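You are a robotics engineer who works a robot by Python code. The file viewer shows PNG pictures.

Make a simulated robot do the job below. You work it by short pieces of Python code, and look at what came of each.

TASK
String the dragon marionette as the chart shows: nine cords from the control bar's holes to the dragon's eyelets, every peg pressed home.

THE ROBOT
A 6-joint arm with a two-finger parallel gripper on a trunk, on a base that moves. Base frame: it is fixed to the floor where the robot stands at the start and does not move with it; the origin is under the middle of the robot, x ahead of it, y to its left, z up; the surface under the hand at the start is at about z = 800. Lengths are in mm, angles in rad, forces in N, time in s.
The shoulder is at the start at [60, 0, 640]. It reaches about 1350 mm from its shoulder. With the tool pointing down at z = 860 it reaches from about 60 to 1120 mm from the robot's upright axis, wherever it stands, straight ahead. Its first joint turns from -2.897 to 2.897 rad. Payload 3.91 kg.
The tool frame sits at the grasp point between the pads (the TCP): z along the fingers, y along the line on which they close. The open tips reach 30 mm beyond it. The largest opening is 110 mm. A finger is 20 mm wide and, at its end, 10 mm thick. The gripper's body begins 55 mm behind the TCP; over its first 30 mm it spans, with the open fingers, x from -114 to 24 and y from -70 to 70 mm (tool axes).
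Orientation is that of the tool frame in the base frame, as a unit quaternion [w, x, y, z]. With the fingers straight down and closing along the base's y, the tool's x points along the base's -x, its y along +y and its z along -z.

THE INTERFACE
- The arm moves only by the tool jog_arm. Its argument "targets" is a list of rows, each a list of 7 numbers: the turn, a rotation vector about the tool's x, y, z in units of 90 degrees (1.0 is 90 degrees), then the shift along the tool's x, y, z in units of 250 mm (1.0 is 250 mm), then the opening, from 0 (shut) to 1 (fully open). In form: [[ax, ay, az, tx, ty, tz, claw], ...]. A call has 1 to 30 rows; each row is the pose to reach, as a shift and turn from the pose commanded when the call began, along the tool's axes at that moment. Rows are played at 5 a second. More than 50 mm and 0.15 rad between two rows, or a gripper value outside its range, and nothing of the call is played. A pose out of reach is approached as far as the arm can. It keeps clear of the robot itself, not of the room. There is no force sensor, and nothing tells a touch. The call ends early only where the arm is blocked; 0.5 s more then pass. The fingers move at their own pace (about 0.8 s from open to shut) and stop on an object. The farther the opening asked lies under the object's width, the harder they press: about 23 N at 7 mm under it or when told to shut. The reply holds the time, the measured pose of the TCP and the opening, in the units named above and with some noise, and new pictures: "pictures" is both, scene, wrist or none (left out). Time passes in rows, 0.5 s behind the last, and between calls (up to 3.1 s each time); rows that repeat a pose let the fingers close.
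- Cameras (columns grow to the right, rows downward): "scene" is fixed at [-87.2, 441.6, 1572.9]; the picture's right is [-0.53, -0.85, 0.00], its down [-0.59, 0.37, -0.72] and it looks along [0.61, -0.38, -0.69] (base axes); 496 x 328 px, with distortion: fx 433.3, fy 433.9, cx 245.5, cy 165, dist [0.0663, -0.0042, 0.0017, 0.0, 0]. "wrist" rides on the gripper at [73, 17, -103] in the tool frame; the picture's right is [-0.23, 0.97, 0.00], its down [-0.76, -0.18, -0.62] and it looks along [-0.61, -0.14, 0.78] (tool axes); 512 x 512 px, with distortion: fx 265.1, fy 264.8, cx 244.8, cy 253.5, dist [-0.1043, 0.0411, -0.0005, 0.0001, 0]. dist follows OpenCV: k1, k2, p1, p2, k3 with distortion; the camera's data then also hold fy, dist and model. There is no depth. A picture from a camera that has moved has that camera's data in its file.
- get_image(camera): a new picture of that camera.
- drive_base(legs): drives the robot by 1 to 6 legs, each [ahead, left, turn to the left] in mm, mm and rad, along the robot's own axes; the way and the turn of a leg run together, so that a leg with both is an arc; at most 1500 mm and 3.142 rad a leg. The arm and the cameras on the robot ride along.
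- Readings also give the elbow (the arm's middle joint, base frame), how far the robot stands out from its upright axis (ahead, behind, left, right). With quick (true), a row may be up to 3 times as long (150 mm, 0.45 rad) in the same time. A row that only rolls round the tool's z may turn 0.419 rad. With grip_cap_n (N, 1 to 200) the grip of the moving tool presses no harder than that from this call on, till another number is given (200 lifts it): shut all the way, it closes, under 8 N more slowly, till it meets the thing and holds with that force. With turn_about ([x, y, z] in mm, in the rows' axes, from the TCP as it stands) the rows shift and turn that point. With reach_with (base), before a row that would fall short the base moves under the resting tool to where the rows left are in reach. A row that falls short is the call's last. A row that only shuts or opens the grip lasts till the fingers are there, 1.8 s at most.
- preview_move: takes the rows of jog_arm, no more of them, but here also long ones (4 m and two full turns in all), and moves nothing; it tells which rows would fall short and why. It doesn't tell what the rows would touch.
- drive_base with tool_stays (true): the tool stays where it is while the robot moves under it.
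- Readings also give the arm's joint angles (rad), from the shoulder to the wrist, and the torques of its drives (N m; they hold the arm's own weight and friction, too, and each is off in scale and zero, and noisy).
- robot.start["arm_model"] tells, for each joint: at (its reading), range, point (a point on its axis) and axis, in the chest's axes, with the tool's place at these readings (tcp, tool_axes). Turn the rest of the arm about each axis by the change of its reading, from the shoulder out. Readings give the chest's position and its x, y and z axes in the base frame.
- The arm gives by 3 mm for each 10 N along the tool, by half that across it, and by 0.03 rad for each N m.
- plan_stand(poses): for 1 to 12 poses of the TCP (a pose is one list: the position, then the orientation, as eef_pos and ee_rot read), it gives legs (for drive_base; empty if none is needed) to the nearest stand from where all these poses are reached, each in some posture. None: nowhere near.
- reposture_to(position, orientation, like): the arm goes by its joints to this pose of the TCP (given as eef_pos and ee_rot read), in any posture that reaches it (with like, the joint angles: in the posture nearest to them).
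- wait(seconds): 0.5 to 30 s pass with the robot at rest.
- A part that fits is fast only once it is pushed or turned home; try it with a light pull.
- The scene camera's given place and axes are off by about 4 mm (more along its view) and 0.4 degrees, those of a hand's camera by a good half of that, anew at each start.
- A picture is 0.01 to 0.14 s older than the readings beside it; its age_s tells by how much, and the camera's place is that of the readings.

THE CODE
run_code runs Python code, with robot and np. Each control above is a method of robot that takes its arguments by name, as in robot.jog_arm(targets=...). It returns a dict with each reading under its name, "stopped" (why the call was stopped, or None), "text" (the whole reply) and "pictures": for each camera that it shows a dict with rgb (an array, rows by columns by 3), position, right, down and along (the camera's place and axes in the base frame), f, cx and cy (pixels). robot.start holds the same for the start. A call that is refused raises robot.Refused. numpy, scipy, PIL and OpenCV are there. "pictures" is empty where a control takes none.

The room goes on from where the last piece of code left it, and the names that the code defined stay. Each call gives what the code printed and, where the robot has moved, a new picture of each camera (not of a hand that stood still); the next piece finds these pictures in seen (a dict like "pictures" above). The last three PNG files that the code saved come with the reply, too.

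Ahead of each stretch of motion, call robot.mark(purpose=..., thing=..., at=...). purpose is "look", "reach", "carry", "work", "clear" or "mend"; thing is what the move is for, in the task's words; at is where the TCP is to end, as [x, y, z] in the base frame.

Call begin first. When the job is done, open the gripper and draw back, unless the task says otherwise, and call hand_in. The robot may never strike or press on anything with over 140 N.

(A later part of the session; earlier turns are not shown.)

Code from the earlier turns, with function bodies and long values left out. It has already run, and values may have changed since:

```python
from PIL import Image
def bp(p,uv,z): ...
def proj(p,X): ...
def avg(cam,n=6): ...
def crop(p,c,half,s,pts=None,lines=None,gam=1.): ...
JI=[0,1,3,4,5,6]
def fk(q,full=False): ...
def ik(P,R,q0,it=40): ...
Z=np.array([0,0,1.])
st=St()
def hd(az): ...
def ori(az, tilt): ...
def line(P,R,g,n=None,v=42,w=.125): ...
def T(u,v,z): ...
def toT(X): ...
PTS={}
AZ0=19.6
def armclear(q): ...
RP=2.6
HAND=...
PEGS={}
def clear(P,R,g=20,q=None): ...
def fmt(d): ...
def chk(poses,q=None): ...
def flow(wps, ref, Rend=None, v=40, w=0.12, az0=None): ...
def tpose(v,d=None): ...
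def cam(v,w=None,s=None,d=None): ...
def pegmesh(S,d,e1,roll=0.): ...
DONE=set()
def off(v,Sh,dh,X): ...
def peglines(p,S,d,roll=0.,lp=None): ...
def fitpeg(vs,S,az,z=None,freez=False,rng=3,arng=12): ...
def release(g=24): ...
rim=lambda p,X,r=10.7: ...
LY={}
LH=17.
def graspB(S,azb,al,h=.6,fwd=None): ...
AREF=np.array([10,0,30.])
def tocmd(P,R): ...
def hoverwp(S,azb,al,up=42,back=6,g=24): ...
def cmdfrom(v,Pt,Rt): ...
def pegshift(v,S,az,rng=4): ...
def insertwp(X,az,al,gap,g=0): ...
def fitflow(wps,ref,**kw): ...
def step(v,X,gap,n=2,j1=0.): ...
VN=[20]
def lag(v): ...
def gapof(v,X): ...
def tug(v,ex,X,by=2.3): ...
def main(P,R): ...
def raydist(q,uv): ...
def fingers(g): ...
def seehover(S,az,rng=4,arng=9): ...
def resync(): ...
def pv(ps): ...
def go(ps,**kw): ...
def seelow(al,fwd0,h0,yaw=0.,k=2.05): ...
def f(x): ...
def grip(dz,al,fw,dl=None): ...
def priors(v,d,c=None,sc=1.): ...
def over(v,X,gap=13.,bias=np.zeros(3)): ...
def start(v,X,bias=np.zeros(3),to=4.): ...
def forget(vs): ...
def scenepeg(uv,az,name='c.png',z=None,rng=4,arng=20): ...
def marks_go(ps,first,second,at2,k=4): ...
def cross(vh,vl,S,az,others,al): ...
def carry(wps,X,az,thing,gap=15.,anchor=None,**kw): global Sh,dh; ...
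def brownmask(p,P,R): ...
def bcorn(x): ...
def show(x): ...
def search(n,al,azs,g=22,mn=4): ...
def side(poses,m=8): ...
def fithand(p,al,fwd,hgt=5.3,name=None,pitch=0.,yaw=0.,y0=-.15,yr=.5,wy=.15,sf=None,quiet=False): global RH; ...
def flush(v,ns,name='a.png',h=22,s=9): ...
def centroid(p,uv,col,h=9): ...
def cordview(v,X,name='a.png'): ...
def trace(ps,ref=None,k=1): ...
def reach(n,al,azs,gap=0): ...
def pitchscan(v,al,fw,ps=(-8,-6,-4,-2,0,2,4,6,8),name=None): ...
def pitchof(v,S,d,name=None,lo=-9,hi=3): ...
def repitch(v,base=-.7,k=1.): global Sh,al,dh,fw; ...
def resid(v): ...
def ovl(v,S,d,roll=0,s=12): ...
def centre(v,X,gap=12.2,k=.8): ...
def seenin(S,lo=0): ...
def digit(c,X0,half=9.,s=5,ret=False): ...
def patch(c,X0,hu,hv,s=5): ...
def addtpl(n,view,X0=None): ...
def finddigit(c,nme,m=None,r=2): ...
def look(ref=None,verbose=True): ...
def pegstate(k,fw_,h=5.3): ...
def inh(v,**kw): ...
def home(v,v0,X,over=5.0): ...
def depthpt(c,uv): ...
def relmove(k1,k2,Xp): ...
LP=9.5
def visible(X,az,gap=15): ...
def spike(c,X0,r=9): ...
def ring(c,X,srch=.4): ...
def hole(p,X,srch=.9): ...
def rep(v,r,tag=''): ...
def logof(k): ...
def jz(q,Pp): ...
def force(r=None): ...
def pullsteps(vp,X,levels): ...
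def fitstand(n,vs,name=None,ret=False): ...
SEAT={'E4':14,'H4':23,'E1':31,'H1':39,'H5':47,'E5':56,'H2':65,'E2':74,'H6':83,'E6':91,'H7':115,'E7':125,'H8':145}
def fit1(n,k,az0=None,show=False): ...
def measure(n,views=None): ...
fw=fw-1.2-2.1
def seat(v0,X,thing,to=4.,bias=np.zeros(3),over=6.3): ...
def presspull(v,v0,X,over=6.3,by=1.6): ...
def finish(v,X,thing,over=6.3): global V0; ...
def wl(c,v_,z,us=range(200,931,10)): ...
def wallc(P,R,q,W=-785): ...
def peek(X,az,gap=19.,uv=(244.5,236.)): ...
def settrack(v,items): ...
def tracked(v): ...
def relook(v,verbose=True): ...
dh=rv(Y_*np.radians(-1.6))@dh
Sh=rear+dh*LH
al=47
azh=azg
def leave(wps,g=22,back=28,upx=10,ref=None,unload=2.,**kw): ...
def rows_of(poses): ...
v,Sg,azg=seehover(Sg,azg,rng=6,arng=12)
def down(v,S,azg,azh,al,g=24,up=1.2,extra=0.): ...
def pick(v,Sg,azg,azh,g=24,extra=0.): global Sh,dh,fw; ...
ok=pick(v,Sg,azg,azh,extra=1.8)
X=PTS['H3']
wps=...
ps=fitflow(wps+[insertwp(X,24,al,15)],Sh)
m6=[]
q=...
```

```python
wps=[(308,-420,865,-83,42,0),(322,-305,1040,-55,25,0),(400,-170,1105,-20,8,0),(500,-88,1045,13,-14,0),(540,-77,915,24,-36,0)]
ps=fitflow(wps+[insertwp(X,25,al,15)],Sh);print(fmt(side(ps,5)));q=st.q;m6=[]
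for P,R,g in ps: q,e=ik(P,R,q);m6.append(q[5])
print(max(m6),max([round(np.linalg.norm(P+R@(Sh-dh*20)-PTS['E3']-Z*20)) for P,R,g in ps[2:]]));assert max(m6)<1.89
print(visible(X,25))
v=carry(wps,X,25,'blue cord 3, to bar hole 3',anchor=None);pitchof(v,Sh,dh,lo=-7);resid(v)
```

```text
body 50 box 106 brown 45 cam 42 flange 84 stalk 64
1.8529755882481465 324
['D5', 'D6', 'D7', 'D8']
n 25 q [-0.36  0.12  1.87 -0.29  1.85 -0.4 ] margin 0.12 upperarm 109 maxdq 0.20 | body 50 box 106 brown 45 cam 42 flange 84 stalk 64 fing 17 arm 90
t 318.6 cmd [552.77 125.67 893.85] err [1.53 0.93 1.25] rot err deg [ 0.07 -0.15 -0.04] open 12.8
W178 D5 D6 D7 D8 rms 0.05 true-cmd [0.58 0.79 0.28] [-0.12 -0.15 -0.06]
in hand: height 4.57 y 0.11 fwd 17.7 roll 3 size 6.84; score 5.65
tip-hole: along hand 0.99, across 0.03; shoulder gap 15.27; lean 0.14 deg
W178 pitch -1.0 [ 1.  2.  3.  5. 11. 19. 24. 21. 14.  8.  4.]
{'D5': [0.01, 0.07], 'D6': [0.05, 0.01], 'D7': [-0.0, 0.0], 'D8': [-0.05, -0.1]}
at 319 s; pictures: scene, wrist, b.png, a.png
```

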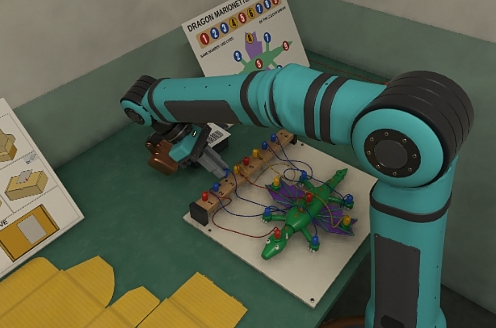

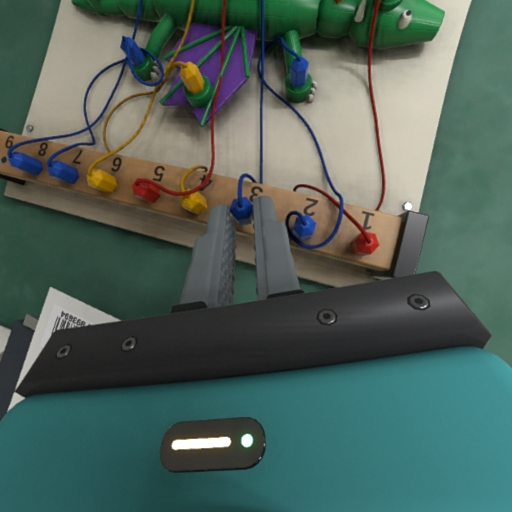

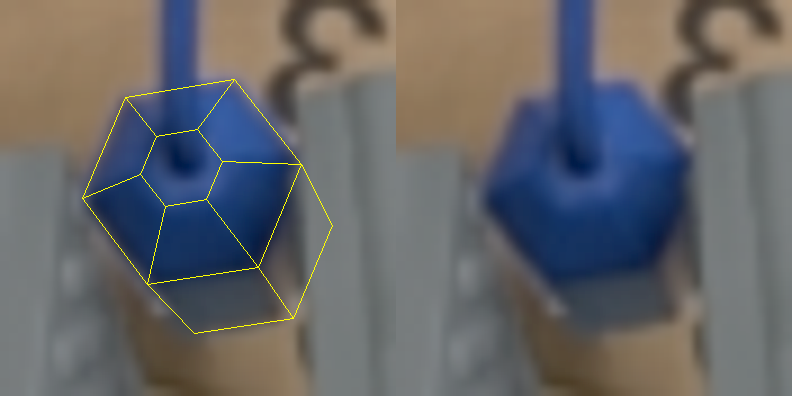

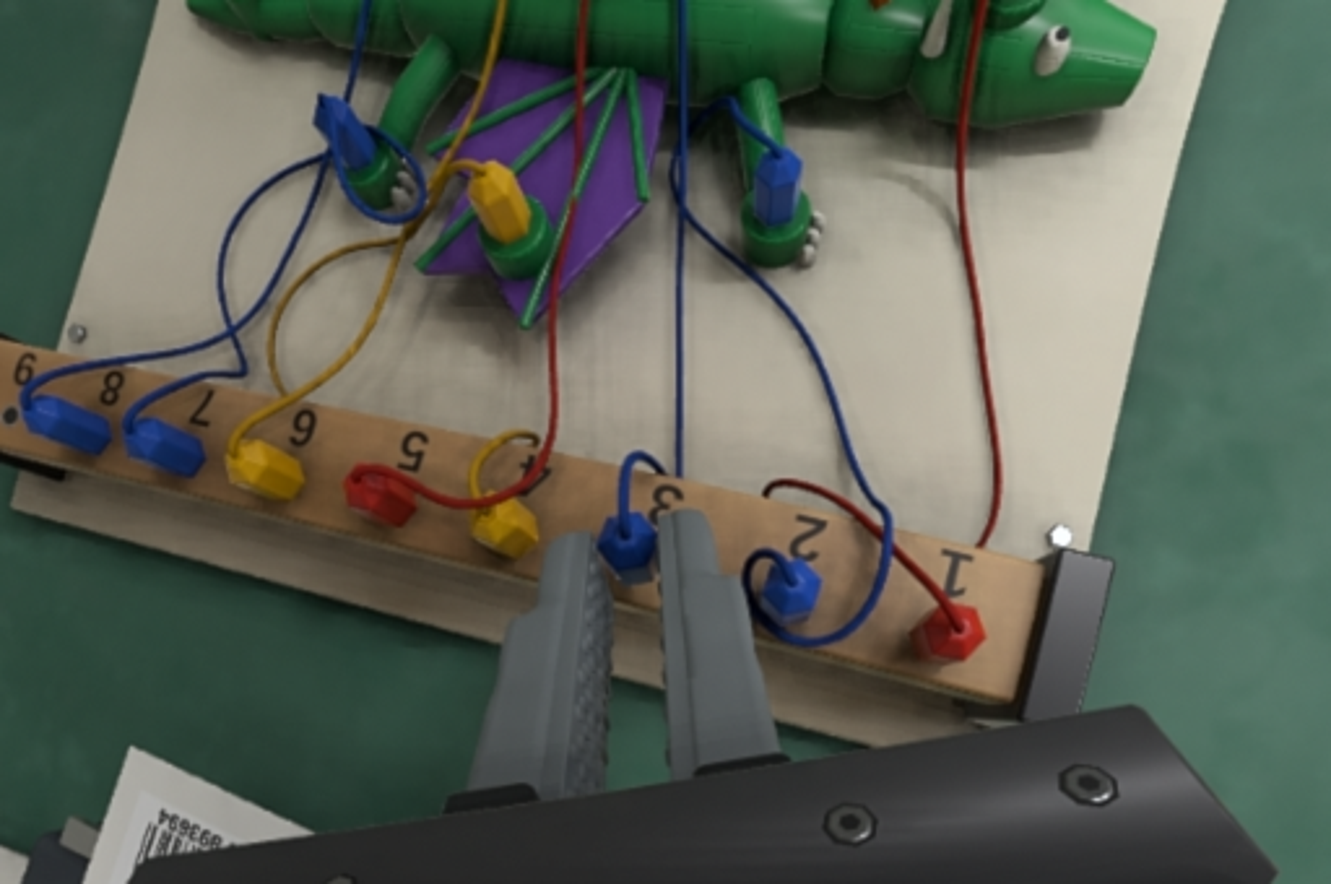

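```python
Sh,dh,_=inh(v,yaw=-1.9,name='a.png');off(v,Sh,dh,X)
v,ok=finish(v,X,'blue peg of cord 3 into bar hole 3',over=6.8)
```

```text
in hand: height 4.58 y -0.46 fwd 17.7 roll 3 size 6.83; score 5.65
tip-hole: along hand 1.00, across -0.85; shoulder gap 15.28; lean 2.02 deg
step [-1.31 -0.09 -3.28] dq [-0.6  -0.13  6.48  0.89 -5.92  2.47]
t 319.5 cmd [551.72 125.59 890.57] err [1.38 1.21 2.43] rot err deg [-0.13  0.04  0.01] open 12.8
W179 D5 D6 D7 D8 rms 0.02 true-cmd [0.43 0.01 0.45] [-0.2  -0.02 -0.09]
tip-hole: along hand -0.57, across -0.58; shoulder gap 12.23; lean 1.98 deg
step [ 0.    0.82 -8.23] dq [ -1.21   5.29   9.46   1.91 -13.81   5.48]
t 320.5 cmd [551.72 126.41 882.34] err [-0.02 -0.11  4.26] rot err deg [-0.11  0.17 -0.14] open 12.8
W180 D5 D6 D7 D8 rms 0.02 true-cmd [-0.22 -0.01  1.62] [-0.27  0.15 -0.18]
tip-hole: along hand -0.59, across 0.54; shoulder gap 5.24; lean 1.92 deg
extra lag 1.23 [-0.39, -25.98, -0.98, -16.97, -0.2, 0.03, -0.19]
in hand: height 4.58 y 0.14 fwd 17.7 roll 3 size 6.83; score 5.28
t 321.6 cmd [551.72 126.41 871.54] err [1.38 0.19 6.66] rot err deg [-0.64  0.23 -0.08] open 13.0
W181 D5 D6 D7 D8 rms 0.03 true-cmd [ 0.81 -0.18  4.61] [-0.73  0.22 -0.03]
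tip-hole: along hand -0.24, across -0.55; shoulder gap -2.42; lean 2.27 deg
pressed: extra lag 4.38 [-2.88, -21.46, -0.9, -11.73, 1.3, -1.76, -0.26]
in hand: height 4.29 y -0.23 fwd 17.7 roll 5 size 6.90; score 4.98
t 322.3 cmd [551.72 126.41 877.52] err [ 1.18 -0.01  0.68] rot err deg [-0.36 -0.05 -0.01] open 12.8
W182 D5 D6 D7 D8 rms 0.03 true-cmd [ 0.65 -0.27 -1.26] [-0.43 -0.13  0.01]
pull: hand rose -0.07 of 1.6 [-3.09, -28.66, -1.24, -17.63, 0.74, 1.34, -0.24]
lag in pull -1.67; dense rise -0.24
seated
at 322 s; pictures: scene, wrist, a.png, b.png
```

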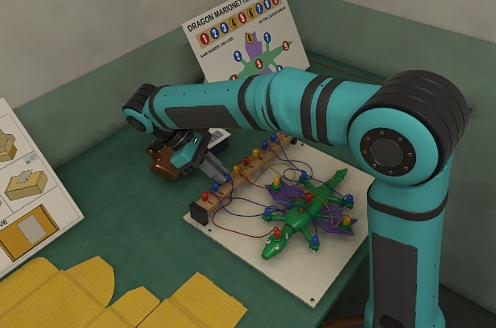

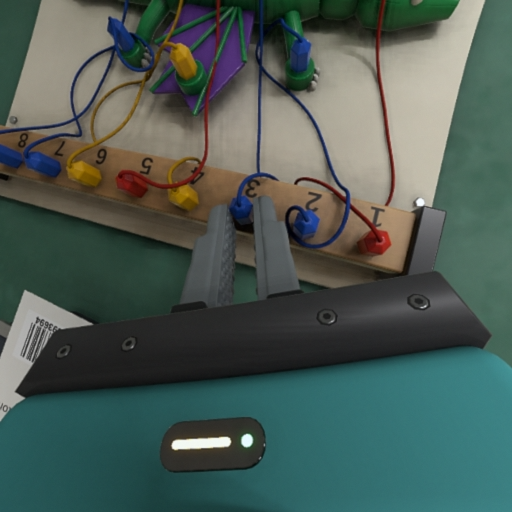

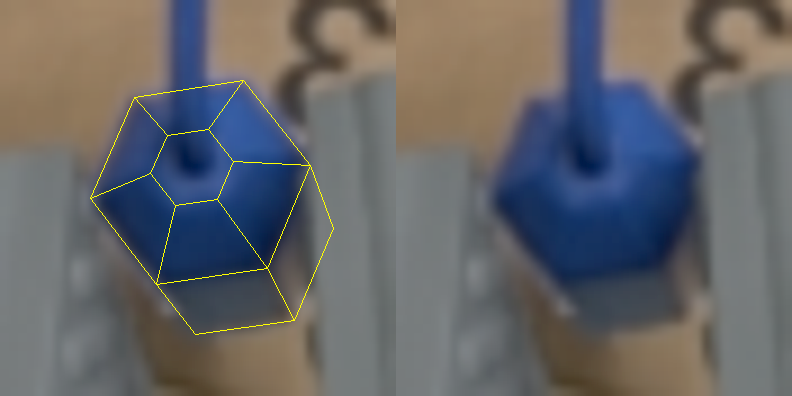

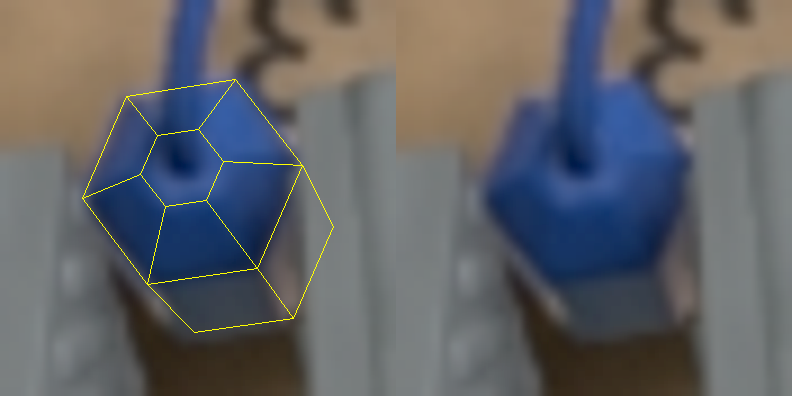

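```python
DONE.add('H3'); PEGS['h3']=(542.7,-76.6,868,7);SEAT['H3']=183
S9,a9=LY['r3n'];print(seenin(S9,70)[:6])
S9b,a9b=fitpeg(['W83','W175'],S9,a9,rng=6,arng=8);print(toT(S9b),a9b-AZ0)
S9s,a9s=scenepeg((389,85),-180,arng=10)
def graspS(S,azg,azh,al,back=9.,h=.8):
    C=S-hd(azg)*back;R=ori(azh,al);A=np.array([C[0],C[1],S[2]-6+h])+hd(azh)*.9;return A-R@AREF,R
for al_ in(50,54):
  for a in (-155,-150,-145,-140,-135):
    th=np.radians(a+180);g=13.8/np.cos(th)+10.7*np.tan(th)+7
    P,R=graspS(S9,a9,a+AZ0,al_);m=main(P,R);q=np.zeros(7);q[JI]=m[0]
    print(al_,a,'open %.0f'%g,m,'ua %.0f'%armclear(q),wallc(P,R,q),'fing %.0f'%(toT(P+fingers(g)@R.T)[:,1].min()+785),'cam',round(clear(P,R)['cam']))
Sn=avg('scene',8);cs=cam(Sn);p_,r_,pts,axs=fk(st.q,True);a,b=pts[1],pts[3];n=np.cross(b-a,cs['position']-a);n/=np.linalg.norm(n)
Image.fromarray(crop(cs,(400,220),(96,108),5,lines=[(proj(cs,a+(b-a)*t+n*k),proj(cs,a+(b-a)*(t+.1)+n*k)) for k in(-57,0,57) for t in np.arange(0,1,.1)],gam=.7)[0]).save('a.png')
```

```text
[(333, 'W145'), (393, 'W85'), (394, 'W84'), (406, 'W83'), (489, 'W177'), (490, 'W176')]
[ 435.74 -749.29  805.9 ] -169.4376906542678
peg [ 437.24 -749.38  805.9 ] -171.9211911141596
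50 -155 open 27 (array([ 0.54,  0.51,  1.47, -0.84,  1.49,  2.04]), 0.51) ua 67 {'body': 7, 'box': 31, 'brown': 4, 'cam': 67, 'flange': 40, 'stalk': 85, 'wrist': 88} fing 11 cam 22
50 -150 open 29 (array([ 0.53,  0.49,  1.51, -0.87,  1.43,  2.  ]), 0.58) ua 71 {'body': 12, 'box': 34, 'brown': 3, 'cam': 79, 'flange': 48, 'stalk': 97, 'wrist': 97} fing 10 cam 22
50 -145 open 31 (array([ 0.53,  0.47,  1.54, -0.9 ,  1.36,  1.97]), 0.65) ua 75 {'body': 17, 'box': 38, 'brown': 2, 'cam': 91, 'flange': 57, 'stalk': 109, 'wrist': 106} fing 9 cam 22
50 -140 open 34 (array([ 0.53,  0.44,  1.58, -0.92,  1.29,  1.93]), 0.72) ua 78 {'body': 22, 'box': 41, 'brown': 2, 'cam': 102, 'flange': 64, 'stalk': 120, 'wrist': 114} fing 8 cam 22
50 -135 open 37 (array([ 0.53,  0.42,  1.62, -0.95,  1.22,  1.89]), 0.79) ua 82 {'body': 28, 'box': 44, 'brown': 1, 'cam': 113, 'flange': 72, 'stalk': 131, 'wrist': 122} fing 8 cam 22
54 -155 open 27 (array([ 0.52,  0.53,  1.47, -0.9 ,  1.52,  2.07]), 0.48) ua 64 {'body': 9, 'box': 34, 'brown': 8, 'cam': 68, 'flange': 43, 'stalk': 86, 'wrist': 91} fing 11 cam 11
54 -150 open 29 (array([ 0.52,  0.5 ,  1.51, -0.93,  1.45,  2.03]), 0.55) ua 68 {'body': 14, 'box': 38, 'brown': 8, 'cam': 80, 'flange': 52, 'stalk': 98, 'wrist': 101} fing 10 cam 11
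54 -145 open 31 (array([ 0.52,  0.47,  1.55, -0.96,  1.38,  2.  ]), 0.62) ua 72 {'body': 20, 'box': 42, 'brown': 8, 'cam': 92, 'flange': 61, 'stalk': 110, 'wrist': 110} fing 9 cam 11
54 -140 open 34 (array([ 0.52,  0.45,  1.59, -0.99,  1.31,  1.97]), 0.7) ua 76 {'body': 26, 'box': 46, 'brown': 8, 'cam': 103, 'flange': 69, 'stalk': 122, 'wrist': 119} fing 9 cam 11
54 -135 open 37 (array([ 0.52,  0.42,  1.63, -1.02,  1.24,  1.94]), 0.77) ua 80 {'body': 32, 'box': 49, 'brown': 8, 'cam': 114, 'flange': 77, 'stalk': 133, 'wrist': 127} fing 9 cam 11
at 322 s; pictures: c.png, a.png
```

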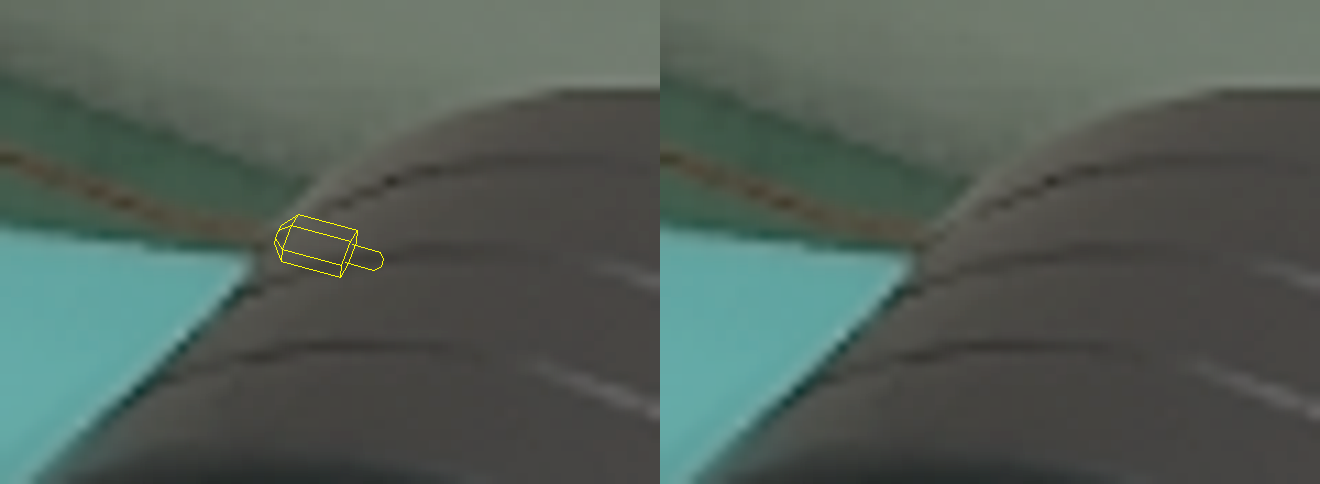

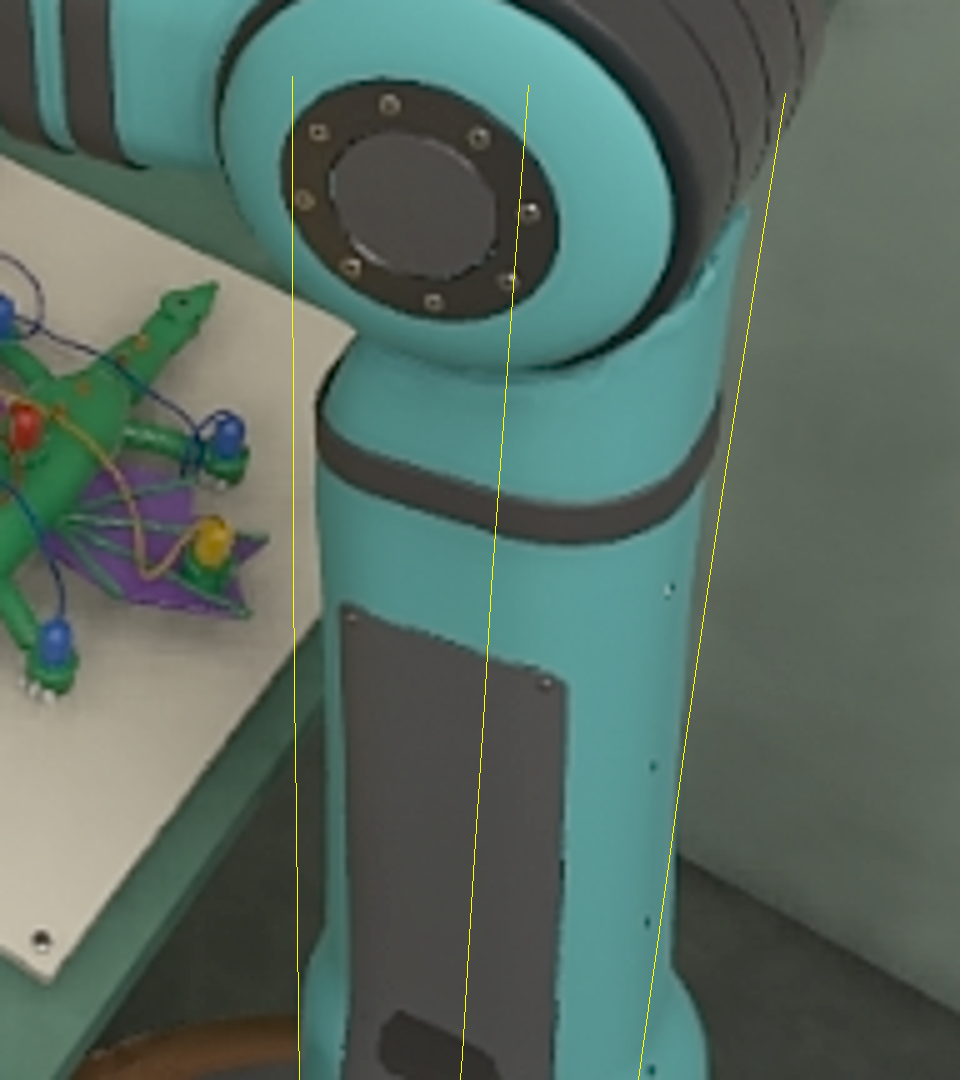

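```python
al=54;azh=AZ0-145;Sg,azg=S9,AZ0-178
P,R=tocmd(*graspS(Sg,azg,azh,al));A=toT(P+R@AREF);hw=(A[0]+5,A[1]+18,A[2]+42,-145,al,32)
ps=leave([(560,-200,985,-5,-22,22),(530,-480,975,-75,12,28),(465,-680,900,-130,44,32),hw],g=20,back=28,upx=16,unload=1.3);print(chk(ps[2:]),fmt(side(ps[2:],6)))
q=st.q;wc=[]
for P,R,g in ps: q,e=ik(P,R,q);wc.append((min(wallc(P,R,q).values()),float(round(q[5],2)),round(armclear(q))))
print(wc,len(ps),pv(ps))
```

```text
n 27 q [ 0.5   0.43  1.54 -0.95  1.43  1.97] margin 0.09 upperarm 77 maxdq 0.15 | body 77 box 104 brown 32 cam 52 flange 97 stalk 74 fing -2 arm 126 body 77 box 89 brown 32 cam 52 flange 97 stalk 74
[(679, 1.82, 108), (679, 1.82, 108), (684, 1.85, 107), (681, 1.91, 107), (647, 1.92, 112), (611, 1.9, 115), (578, 1.87, 118), (544, 1.83, 120), (502, 1.78, 122), (454, 1.72, 123), (409, 1.67, 125), (367, 1.61, 126), (328, 1.56, 127), (292, 1.5, 127), (261, 1.44, 128), (235, 1.38, 128), (212, 1.33, 128), (192, 1.28, 127), (174, 1.23, 126), (159, 1.19, 125), (140, 1.16, 123), (121, 1.14, 120), (104, 1.15, 116), (88, 1.17, 112), (73, 1.21, 106), (58, 1.27, 99), (44, 1.34, 90), (32, 1.4, 82), (26, 1.43, 77)] 29 every row is in reach
at 322 s; pictures: scene, wrist
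```

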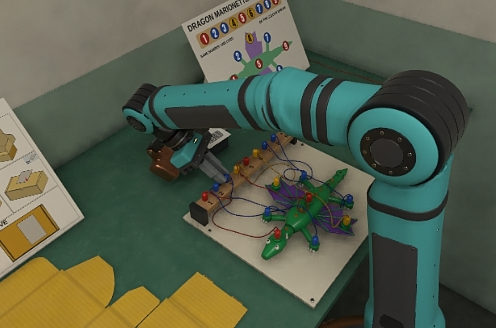

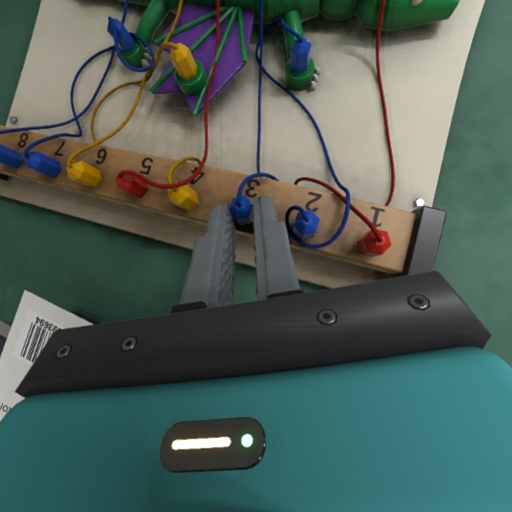

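```python
marks_go(ps,'the blue peg in bar hole 3','first peg of red cord 9',graspS(Sg,azg,azh,al)[0])
import inspect
```

```text
t 329.2 cmd [ 676.83 -522.33  867.58] err [ 1.67 -0.67  2.22] rot err deg [-0.01 -0.01  0.2 ] open 31.5
at 329 s; pictures: scene, wrist
```

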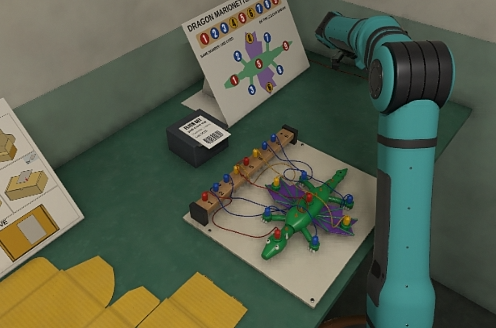

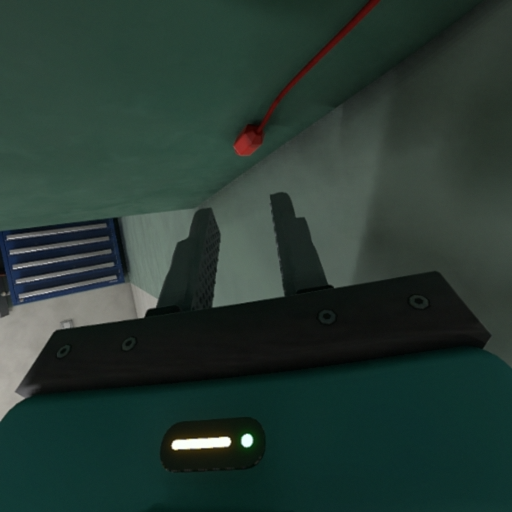

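```python
v,Sg2,azg2=seehover(Sg,azg)
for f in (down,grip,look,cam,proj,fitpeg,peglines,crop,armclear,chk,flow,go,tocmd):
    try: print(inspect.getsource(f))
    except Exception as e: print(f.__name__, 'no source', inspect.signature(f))
c=cam(v)
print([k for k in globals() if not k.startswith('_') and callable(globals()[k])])
```

```text
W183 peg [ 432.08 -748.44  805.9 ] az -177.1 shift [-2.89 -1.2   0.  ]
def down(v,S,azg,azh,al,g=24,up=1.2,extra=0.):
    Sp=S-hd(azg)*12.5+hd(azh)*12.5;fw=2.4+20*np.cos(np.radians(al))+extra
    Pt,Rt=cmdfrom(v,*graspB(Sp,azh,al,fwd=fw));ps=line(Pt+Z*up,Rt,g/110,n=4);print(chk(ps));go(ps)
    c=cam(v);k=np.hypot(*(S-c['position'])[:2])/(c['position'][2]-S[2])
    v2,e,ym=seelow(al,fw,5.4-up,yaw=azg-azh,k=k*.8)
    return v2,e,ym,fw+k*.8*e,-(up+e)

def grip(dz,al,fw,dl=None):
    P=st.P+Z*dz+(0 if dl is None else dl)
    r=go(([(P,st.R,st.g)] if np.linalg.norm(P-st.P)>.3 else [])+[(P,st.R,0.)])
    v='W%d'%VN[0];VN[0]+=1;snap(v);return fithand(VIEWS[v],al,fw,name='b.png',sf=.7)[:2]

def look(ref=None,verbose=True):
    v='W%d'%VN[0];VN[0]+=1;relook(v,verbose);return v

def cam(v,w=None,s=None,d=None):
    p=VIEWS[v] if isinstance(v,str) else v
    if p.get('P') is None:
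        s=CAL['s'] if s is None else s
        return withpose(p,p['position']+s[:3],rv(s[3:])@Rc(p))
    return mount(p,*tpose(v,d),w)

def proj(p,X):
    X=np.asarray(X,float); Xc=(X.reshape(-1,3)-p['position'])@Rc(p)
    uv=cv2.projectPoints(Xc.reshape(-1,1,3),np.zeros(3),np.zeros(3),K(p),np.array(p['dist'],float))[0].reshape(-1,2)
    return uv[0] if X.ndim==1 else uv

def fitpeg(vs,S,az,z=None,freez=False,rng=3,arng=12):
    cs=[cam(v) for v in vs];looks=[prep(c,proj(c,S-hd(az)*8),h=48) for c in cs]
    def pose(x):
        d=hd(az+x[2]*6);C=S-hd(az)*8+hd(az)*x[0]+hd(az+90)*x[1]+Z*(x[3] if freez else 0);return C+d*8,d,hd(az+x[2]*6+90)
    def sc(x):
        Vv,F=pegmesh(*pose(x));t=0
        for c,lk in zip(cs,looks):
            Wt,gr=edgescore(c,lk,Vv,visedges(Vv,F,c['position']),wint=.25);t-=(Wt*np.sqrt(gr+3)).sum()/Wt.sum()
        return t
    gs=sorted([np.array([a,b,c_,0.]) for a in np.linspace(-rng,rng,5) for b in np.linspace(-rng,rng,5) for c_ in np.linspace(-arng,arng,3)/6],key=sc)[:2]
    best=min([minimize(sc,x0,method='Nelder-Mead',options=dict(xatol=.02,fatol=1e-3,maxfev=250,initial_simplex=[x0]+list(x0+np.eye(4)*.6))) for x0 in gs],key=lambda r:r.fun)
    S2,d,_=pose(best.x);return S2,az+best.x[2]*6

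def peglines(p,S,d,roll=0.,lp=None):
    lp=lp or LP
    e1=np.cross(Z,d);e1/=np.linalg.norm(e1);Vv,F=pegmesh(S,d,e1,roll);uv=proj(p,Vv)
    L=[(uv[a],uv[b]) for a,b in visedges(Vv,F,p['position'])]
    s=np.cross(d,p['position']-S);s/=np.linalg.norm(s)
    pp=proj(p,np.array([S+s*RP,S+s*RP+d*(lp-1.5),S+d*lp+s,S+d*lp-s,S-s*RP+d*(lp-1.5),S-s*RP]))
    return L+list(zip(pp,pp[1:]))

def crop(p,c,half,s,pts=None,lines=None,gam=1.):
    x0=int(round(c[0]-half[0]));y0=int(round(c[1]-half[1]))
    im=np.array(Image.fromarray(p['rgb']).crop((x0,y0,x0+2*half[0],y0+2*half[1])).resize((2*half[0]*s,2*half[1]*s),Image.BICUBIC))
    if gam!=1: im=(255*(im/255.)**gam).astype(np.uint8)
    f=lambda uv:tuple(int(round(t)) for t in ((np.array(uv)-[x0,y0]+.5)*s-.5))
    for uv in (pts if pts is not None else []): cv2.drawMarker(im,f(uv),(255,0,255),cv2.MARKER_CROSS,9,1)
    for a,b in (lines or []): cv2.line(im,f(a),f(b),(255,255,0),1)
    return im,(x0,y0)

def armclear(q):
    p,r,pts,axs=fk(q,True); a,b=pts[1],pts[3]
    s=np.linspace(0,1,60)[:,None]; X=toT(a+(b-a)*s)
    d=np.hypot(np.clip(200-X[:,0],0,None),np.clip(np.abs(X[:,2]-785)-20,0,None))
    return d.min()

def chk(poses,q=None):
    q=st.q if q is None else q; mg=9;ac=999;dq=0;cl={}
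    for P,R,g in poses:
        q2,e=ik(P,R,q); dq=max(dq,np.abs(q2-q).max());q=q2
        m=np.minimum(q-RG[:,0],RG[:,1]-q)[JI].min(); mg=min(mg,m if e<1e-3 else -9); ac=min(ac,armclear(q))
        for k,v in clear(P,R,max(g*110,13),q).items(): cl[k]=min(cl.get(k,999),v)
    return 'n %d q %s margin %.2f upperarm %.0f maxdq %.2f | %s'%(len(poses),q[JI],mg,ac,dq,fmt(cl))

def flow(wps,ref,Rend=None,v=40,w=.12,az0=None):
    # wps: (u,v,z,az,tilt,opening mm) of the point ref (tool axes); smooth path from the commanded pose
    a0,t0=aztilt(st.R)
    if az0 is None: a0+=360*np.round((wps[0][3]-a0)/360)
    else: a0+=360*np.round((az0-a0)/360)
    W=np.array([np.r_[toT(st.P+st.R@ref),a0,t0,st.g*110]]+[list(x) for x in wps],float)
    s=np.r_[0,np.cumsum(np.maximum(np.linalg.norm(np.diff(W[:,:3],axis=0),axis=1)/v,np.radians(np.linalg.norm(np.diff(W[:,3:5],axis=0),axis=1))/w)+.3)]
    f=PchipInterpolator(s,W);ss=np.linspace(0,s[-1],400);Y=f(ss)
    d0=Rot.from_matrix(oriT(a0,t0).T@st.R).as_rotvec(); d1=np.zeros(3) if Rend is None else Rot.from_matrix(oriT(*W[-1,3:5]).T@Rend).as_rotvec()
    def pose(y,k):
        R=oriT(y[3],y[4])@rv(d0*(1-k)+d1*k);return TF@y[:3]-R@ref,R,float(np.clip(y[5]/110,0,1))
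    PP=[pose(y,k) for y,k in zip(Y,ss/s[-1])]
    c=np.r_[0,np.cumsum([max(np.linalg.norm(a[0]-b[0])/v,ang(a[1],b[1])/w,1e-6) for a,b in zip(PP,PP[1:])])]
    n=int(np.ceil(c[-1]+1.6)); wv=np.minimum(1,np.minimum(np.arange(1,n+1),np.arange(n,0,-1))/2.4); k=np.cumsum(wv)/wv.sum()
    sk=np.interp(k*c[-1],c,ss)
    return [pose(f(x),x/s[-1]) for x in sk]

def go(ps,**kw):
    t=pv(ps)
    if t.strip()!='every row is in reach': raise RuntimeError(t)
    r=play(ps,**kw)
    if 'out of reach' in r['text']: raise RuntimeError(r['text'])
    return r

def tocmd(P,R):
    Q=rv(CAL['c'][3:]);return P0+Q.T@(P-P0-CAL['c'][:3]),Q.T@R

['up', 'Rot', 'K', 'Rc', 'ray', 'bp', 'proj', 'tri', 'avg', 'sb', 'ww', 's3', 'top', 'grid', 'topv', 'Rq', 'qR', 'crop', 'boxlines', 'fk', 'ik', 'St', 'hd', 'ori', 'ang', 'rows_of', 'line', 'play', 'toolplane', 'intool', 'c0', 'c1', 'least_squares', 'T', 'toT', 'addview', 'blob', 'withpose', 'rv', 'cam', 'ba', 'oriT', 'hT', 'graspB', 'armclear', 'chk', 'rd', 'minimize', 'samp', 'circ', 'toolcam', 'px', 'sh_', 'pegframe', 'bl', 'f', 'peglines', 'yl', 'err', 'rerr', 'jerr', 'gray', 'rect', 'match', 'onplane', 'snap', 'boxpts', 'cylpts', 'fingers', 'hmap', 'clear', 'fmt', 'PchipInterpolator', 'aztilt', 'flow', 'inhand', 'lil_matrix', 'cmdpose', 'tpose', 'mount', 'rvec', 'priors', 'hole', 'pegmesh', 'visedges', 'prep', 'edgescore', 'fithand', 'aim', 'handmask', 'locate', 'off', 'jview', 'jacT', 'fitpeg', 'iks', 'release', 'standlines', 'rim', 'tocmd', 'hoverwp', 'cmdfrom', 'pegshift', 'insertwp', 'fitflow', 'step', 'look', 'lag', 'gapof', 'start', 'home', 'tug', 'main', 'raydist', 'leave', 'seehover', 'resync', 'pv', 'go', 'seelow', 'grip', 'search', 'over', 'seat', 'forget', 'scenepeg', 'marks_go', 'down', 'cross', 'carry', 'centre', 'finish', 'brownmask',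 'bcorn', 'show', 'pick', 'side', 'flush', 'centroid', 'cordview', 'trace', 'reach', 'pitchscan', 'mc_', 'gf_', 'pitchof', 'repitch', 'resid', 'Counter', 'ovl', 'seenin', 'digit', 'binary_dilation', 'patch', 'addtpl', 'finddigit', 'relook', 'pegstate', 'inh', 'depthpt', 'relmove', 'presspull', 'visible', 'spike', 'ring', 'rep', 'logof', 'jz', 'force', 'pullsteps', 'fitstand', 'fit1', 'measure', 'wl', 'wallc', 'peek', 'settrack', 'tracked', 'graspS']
at 329 s; pictures: b.png
```

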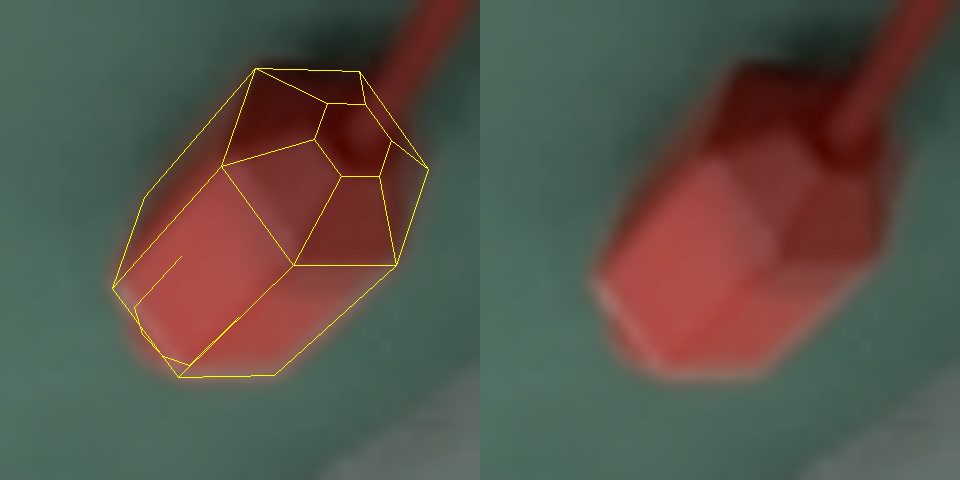

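```python
im=(255*(c['rgb']/255.)**.6).astype(np.uint8)
Image.fromarray(im[:300,150:]).resize((1086,900),Image.BICUBIC).save('a.png')
# find junction along columns
g_=c['rgb'].astype(float); 
from scipy.ndimage import gaussian_filter
feat=gaussian_filter(g_[...,0]/(g_[...,1]+1),1.0)
for x in (225,235,245,255,265,280,300,320,340,360):
    y0=int(207-(x-203)*0.745)
    col=feat[y0-10:y0+11,x];d=np.diff(col);k=np.argmax(d);y=y0-10+k+.5
    print(x,y,round(d[k],3),toT(bp(c,(x,y),800)))
```

```text
225 185.5 0.037 [ 314.98 -787.29  800.  ]
235 178.5 0.044 [ 339.83 -787.88  800.  ]
245 170.5 0.035 [ 364.31 -786.77  800.  ]
255 163.5 0.047 [ 382.68 -787.21  800.  ]
265 156.5 0.043 [ 398.91 -787.55  800.  ]
280 145.5 0.05 [ 420.9 -787.3  800. ]
300 131.5 0.048 [ 444.13 -787.66  800.  ]
320 118.5 0.05 [ 462.22 -788.9   800.  ]
340 103.5 0.069 [ 479.4 -788.   800. ]
360 90.5 0.051 [ 492.33 -788.98  800.  ]
at 329 s; pictures: a.png
```

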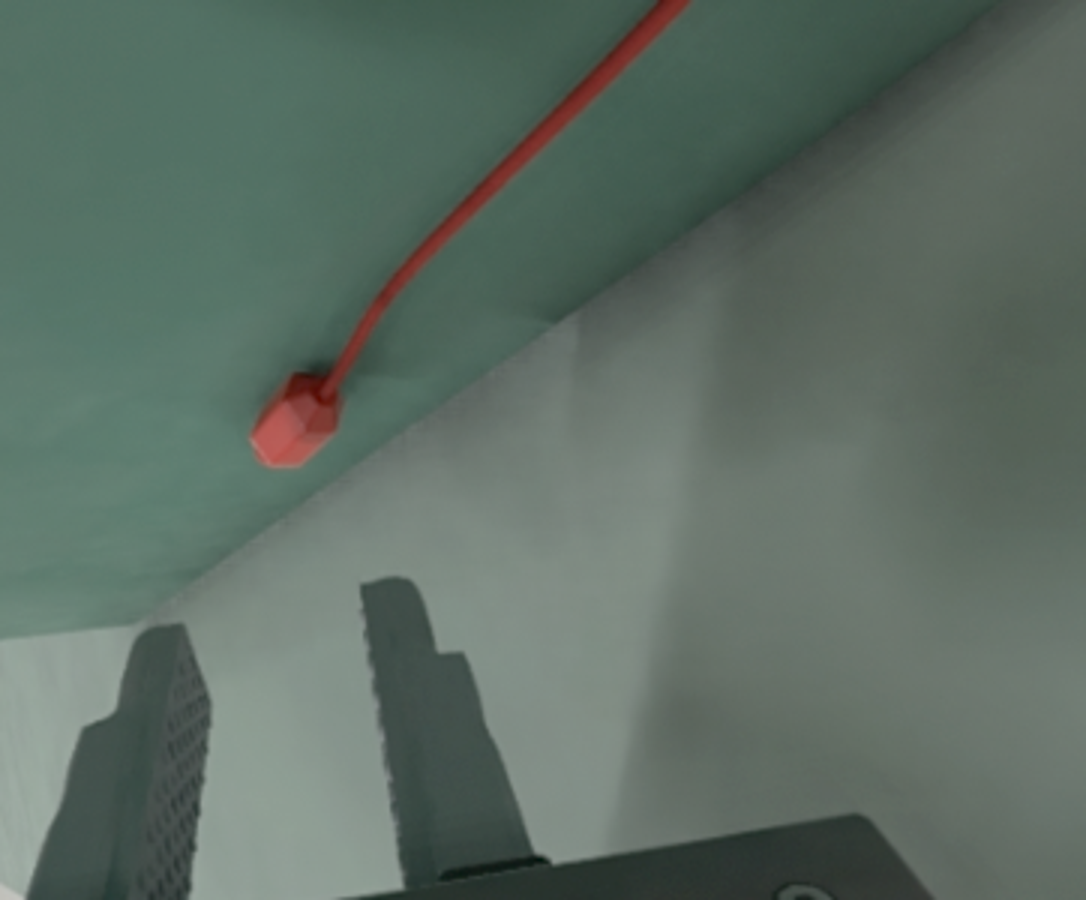

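```python
Sg,azg=Sg2,azg2
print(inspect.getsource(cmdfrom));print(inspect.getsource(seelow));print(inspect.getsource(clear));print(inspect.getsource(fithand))
print({k:(v_.min(0),v_.max(0)) for k,v_ in HAND.items()})
for al_ in (46,50,54,58):
  for a in (-145,-150,-155):
    for back in (9,):
        P,R=tocmd(*graspS(Sg,azg,AZ0+a,al_,back=back));q,e=ik(P,R,st.q)
        print(al_,a,back,wallc(*graspS(Sg,azg,AZ0+a,al_,back=back),q,W=-787),chk([(P,R,30/110)]))
```

```text
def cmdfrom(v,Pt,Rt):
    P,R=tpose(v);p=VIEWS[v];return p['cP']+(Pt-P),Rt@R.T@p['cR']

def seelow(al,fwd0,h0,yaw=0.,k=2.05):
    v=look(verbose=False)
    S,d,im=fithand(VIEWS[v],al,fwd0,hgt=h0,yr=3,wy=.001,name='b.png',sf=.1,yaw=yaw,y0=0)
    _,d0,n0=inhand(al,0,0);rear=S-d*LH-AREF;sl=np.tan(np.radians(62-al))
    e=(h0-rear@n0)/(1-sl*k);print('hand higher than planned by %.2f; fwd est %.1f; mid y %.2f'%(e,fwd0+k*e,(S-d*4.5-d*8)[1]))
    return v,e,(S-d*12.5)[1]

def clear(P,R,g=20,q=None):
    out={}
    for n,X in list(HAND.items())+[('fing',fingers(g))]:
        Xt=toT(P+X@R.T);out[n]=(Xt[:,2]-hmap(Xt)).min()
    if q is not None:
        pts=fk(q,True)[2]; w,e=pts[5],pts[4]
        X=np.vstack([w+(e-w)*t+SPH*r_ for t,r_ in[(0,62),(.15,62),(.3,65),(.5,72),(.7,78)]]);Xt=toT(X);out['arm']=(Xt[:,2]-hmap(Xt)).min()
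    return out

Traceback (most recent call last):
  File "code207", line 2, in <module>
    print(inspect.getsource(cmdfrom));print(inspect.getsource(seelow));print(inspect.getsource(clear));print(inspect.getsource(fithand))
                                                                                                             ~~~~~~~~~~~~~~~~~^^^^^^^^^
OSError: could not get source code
at 329 s; pictures: none, as the robot has not moved
```

```python
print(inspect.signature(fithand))
print({k:(v_.min(0),v_.max(0)) for k,v_ in HAND.items()})
for al_ in (46,50,54,58):
  for a in (-145,-150,-155):
    for back in (9,):
        P,R=tocmd(*graspS(Sg,azg,AZ0+a,al_,back=back));q,e=ik(P,R,st.q)
        print(al_,a,back,wallc(*graspS(Sg,azg,AZ0+a,al_,back=back),q,W=-787),chk([(P,R,30/110)]))
print(LH,RP,LP,AREF)
Vv,F=pegmesh(np.zeros(3),np.array([1.,0,0]),np.array([0,1.,0]));print(Vv)
```

```text
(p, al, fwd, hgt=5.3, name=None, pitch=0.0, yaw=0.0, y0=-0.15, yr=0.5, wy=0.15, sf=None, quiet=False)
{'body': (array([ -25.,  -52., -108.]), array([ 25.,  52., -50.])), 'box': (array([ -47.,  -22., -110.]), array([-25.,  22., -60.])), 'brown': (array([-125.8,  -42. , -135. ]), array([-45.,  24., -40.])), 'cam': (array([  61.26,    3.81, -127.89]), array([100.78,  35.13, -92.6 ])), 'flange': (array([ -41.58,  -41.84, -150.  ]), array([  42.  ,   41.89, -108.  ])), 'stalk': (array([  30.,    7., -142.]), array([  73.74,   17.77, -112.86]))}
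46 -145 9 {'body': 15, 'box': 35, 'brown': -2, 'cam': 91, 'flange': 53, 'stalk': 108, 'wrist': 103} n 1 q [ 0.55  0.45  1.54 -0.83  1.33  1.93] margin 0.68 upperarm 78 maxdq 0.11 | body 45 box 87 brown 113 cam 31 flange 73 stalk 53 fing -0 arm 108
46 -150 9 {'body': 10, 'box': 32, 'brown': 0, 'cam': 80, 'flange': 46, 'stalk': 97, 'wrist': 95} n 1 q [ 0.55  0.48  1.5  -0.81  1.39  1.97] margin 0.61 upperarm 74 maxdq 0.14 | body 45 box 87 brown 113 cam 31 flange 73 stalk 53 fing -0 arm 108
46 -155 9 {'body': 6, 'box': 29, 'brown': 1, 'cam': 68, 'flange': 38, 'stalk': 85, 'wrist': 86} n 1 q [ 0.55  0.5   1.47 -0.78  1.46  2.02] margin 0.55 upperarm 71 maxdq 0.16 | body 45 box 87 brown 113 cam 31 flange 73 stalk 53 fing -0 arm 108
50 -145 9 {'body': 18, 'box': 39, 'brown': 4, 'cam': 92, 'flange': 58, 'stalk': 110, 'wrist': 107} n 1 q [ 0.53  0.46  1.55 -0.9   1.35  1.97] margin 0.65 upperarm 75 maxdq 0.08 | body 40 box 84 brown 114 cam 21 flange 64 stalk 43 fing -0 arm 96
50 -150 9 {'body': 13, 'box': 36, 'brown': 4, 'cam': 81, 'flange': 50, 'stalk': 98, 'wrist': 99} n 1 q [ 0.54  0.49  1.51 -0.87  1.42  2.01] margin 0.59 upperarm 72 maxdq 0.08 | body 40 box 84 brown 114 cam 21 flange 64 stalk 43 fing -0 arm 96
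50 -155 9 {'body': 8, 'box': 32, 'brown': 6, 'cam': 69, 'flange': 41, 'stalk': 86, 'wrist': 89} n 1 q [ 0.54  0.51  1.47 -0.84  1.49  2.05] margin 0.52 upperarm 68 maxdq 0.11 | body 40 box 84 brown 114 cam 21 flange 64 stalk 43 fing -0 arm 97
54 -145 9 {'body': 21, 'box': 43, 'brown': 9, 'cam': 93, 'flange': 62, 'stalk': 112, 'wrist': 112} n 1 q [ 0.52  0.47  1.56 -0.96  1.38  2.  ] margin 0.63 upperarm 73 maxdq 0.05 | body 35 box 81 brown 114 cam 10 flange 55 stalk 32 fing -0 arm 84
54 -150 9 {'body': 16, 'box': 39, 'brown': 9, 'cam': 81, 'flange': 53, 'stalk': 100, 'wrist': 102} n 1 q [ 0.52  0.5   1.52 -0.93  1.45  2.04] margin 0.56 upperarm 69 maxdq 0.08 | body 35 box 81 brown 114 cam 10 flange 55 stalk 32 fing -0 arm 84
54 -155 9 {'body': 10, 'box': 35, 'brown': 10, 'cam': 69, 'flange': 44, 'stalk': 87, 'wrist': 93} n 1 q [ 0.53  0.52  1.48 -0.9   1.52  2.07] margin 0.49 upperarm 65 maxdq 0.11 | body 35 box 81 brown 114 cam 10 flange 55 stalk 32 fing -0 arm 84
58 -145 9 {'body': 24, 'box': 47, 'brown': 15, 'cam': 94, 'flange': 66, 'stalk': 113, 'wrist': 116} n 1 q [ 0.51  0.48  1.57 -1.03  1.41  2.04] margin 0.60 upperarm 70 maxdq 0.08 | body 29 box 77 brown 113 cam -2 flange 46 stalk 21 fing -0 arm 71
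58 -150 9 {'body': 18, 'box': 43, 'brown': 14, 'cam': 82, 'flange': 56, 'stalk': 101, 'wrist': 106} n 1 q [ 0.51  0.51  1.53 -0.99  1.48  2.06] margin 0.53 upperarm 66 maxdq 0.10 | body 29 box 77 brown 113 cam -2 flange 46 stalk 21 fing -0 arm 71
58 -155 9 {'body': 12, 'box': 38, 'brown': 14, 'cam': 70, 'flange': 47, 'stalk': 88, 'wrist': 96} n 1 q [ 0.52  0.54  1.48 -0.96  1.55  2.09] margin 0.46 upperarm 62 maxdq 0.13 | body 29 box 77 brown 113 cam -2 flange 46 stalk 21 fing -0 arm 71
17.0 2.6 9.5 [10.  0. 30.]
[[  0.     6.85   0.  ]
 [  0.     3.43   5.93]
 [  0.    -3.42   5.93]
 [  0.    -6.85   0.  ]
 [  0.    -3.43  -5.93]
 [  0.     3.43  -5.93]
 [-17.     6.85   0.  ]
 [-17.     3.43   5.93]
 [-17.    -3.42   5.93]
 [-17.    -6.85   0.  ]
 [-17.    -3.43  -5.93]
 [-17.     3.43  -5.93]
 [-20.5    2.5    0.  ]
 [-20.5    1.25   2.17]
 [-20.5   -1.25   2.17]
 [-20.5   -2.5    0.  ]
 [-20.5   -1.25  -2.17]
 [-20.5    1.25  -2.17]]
at 329 s; pictures: none, as the robot has not moved
```

```python
def ev(u,v_,a,al_=48):
    S=T(u,v_,805.9);out=[]
    for P,R in (graspS(S,AZ0+a,AZ0+a+32,54),graspB(S,AZ0+a,al_)):
        P,R=tocmd(P,R);q,e=ik(P,R,st.q);cl=clear(P,R,30,q)
        out.append('J6 %.2f J7 %.2f ua %.0f e%.0e cam %.0f arm %.0f wall %d'%(q[JI][4],q[JI][5],armclear(q),e,cl['cam'],cl['arm'],min(wallc(P,R,q,-787).values())))
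    print(u,v_,a,' | '.join(out))
for u,v_ in ((280,-680),(280,-640),(250,-660),(300,-600)):
    for a in (-170,-155,-140,-125): ev(u,v_,a)
```

```text
280 -680 -170 J6 1.14 J7 2.01 ua 115 e6e-07 cam 10 arm 84 wall 79 | J6 1.51 J7 2.19 ua 101 e7e-07 cam 26 arm 102 wall 65
280 -680 -155 J6 0.92 J7 1.92 ua 123 e9e-05 cam 10 arm 84 wall 83 | J6 1.33 J7 2.07 ua 108 e5e-07 cam 26 arm 102 wall 79
280 -680 -140 J6 0.68 J7 1.83 ua 131 e5e-07 cam 10 arm 84 wall 89 | J6 1.14 J7 1.94 ua 116 e7e-07 cam 26 arm 102 wall 78
280 -680 -125 J6 0.42 J7 1.74 ua 136 e2e-07 cam 10 arm 84 wall 95 | J6 0.93 J7 1.81 ua 124 e6e-05 cam 26 arm 102 wall 80
280 -640 -170 J6 1.16 J7 2.04 ua 119 e8e-06 cam 10 arm 84 wall 119 | J6 1.51 J7 2.23 ua 105 e1e-06 cam 26 arm 102 wall 105
280 -640 -155 J6 0.95 J7 1.95 ua 127 e2e-08 cam 10 arm 84 wall 123 | J6 1.34 J7 2.10 ua 112 e6e-07 cam 26 arm 102 wall 119
280 -640 -140 J6 0.71 J7 1.86 ua 135 e9e-07 cam 10 arm 84 wall 129 | J6 1.15 J7 1.98 ua 120 e5e-06 cam 26 arm 102 wall 118
280 -640 -125 J6 0.45 J7 1.77 ua 141 e1e-07 cam 10 arm 84 wall 135 | J6 0.95 J7 1.85 ua 129 e3e-08 cam 26 arm 102 wall 120
250 -660 -170 J6 1.12 J7 2.02 ua 121 e2e-05 cam 10 arm 84 wall 99 | J6 1.48 J7 2.20 ua 108 e2e-06 cam 26 arm 102 wall 85
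250 -660 -155 J6 0.90 J7 1.92 ua 129 e6e-08 cam 10 arm 84 wall 103 | J6 1.30 J7 2.07 ua 115 e2e-06 cam 26 arm 102 wall 99
250 -660 -140 J6 0.66 J7 1.83 ua 136 e2e-06 cam 10 arm 84 wall 109 | J6 1.11 J7 1.95 ua 122 e1e-05 cam 26 arm 102 wall 98
250 -660 -125 J6 0.39 J7 1.75 ua 140 e4e-07 cam 10 arm 84 wall 115 | J6 0.90 J7 1.81 ua 130 e7e-08 cam 26 arm 102 wall 100
300 -600 -170 J6 1.21 J7 2.08 ua 120 e8e-06 cam 10 arm 84 wall 159 | J6 1.53 J7 2.27 ua 106 e1e-06 cam 26 arm 102 wall 145
300 -600 -155 J6 1.00 J7 1.98 ua 129 e2e-08 cam 10 arm 84 wall 163 | J6 1.37 J7 2.15 ua 113 e1e-07 cam 26 arm 102 wall 159
300 -600 -140 J6 0.77 J7 1.89 ua 137 e7e-07 cam 10 arm 84 wall 169 | J6 1.19 J7 2.02 ua 122 e6e-06 cam 26 arm 102 wall 158
300 -600 -125 J6 0.51 J7 1.79 ua 144 e5e-05 cam 10 arm 84 wall 175 | J6 1.00 J7 1.89 ua 131 e2e-08 cam 26 arm 102 wall 160
at 329 s; pictures: none, as the robot has not moved
```

```python
reach('H9',48,(-56,-65,-75));reach('H9',52,(-56,-65))
al=54;azh=AZ0-145
Pt,Rt=cmdfrom(v,*graspS(Sg,azg,azh,al))
ps=line(Pt+Z*1.5,Rt,30/110,n=5);print(chk(ps))
q=st.q
for P,R,g in ps:
    q,e=ik(P,R,q);print(toT(P+R@AREF),wallc(P,R,q,-787))
robot.mark(purpose='reach',thing='first peg of red cord 9',at=Pt.tolist())
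go(ps)
v1=look(verbose=False);c=cam(v1);S2,a2=fitpeg([v1],Sg,azg,rng=2,arng=5)
print(v1,toT(S2),a2-AZ0,toT(S2-Sg));P,R=tpose(v1);print('A',toT(P+R@AREF),'plan',toT(graspS(Sg,azg,azh,al)[0]+Rt@AREF))
Image.fromarray(np.hstack([crop(c,proj(c,Sg-hd(azg)*6),(50,50),5,lines=l,gam=.7)[0] for l in(peglines(c,Sg,hd(azg)),None)])).save('b.png')
```

```text
H9 48 -56 (array([0.28, 0.24, 1.74, 0.25, 1.86, 0.34]), 0.15) ua 97 body 81 box 93 brown 32 cam 196 flange 132 stalk 205 fing 2 arm 170
H9 48 -65 (array([0.31, 0.22, 1.76, 0.32, 1.82, 0.45]), 0.19) ua 100 body 75 box 93 brown 32 cam 152 flange 132 stalk 205 fing 2 arm 170
H9 48 -75 (array([0.35, 0.2 , 1.79, 0.41, 1.77, 0.57]), 0.24) ua 105 body 81 box 93 brown 32 cam 152 flange 132 stalk 204 fing 2 arm 170
H9 52 -56 (array([0.27, 0.22, 1.75, 0.23, 1.8 , 0.34]), 0.21) ua 100 body 77 box 99 brown 41 cam 157 flange 140 stalk 208 fing 2 arm 175
H9 52 -65 (array([0.3 , 0.2 , 1.77, 0.3 , 1.77, 0.46]), 0.24) ua 104 body 77 box 99 brown 41 cam 154 flange 140 stalk 206 fing 2 arm 180
n 5 q [ 0.52  0.47  1.56 -0.96  1.38  2.  ] margin 0.58 upperarm 73 maxdq 0.02 | body 36 box 82 brown 115 cam 11 flange 56 stalk 33 fing 1 arm 85
[ 446.13 -732.26  836.07] {'body': 37, 'box': 59, 'brown': 25, 'cam': 109, 'flange': 79, 'stalk': 128, 'wrist': 128}
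[ 444.1  -736.7   826.22] {'body': 33, 'box': 55, 'brown': 21, 'cam': 105, 'flange': 74, 'stalk': 123, 'wrist': 123}
[ 442.06 -741.14  816.37] {'body': 28, 'box': 50, 'brown': 17, 'cam': 100, 'flange': 70, 'stalk': 119, 'wrist': 119}
[ 440.03 -745.58  806.53] {'body': 24, 'box': 46, 'brown': 12, 'cam': 96, 'flange': 65, 'stalk': 114, 'wrist': 114}
[ 438.83 -748.19  800.74] {'body': 21, 'box': 43, 'brown': 10, 'cam': 93, 'flange': 62, 'stalk': 112, 'wrist': 112}
t 330.9 cmd [ 675.06 -542.67  826.47] err [ 2.24  2.17 -0.17] rot err deg [0.14 0.13 0.42] open 30.1
W184 [ 433.18 -748.89  805.9 ] -174.7303566507534 [ 1.1  -0.45  0.  ]
A [ 441.42 -747.02  800.97] plan [ 440.32 -748.46  800.69]
at 331 s; pictures: scene, wrist, b.png
```

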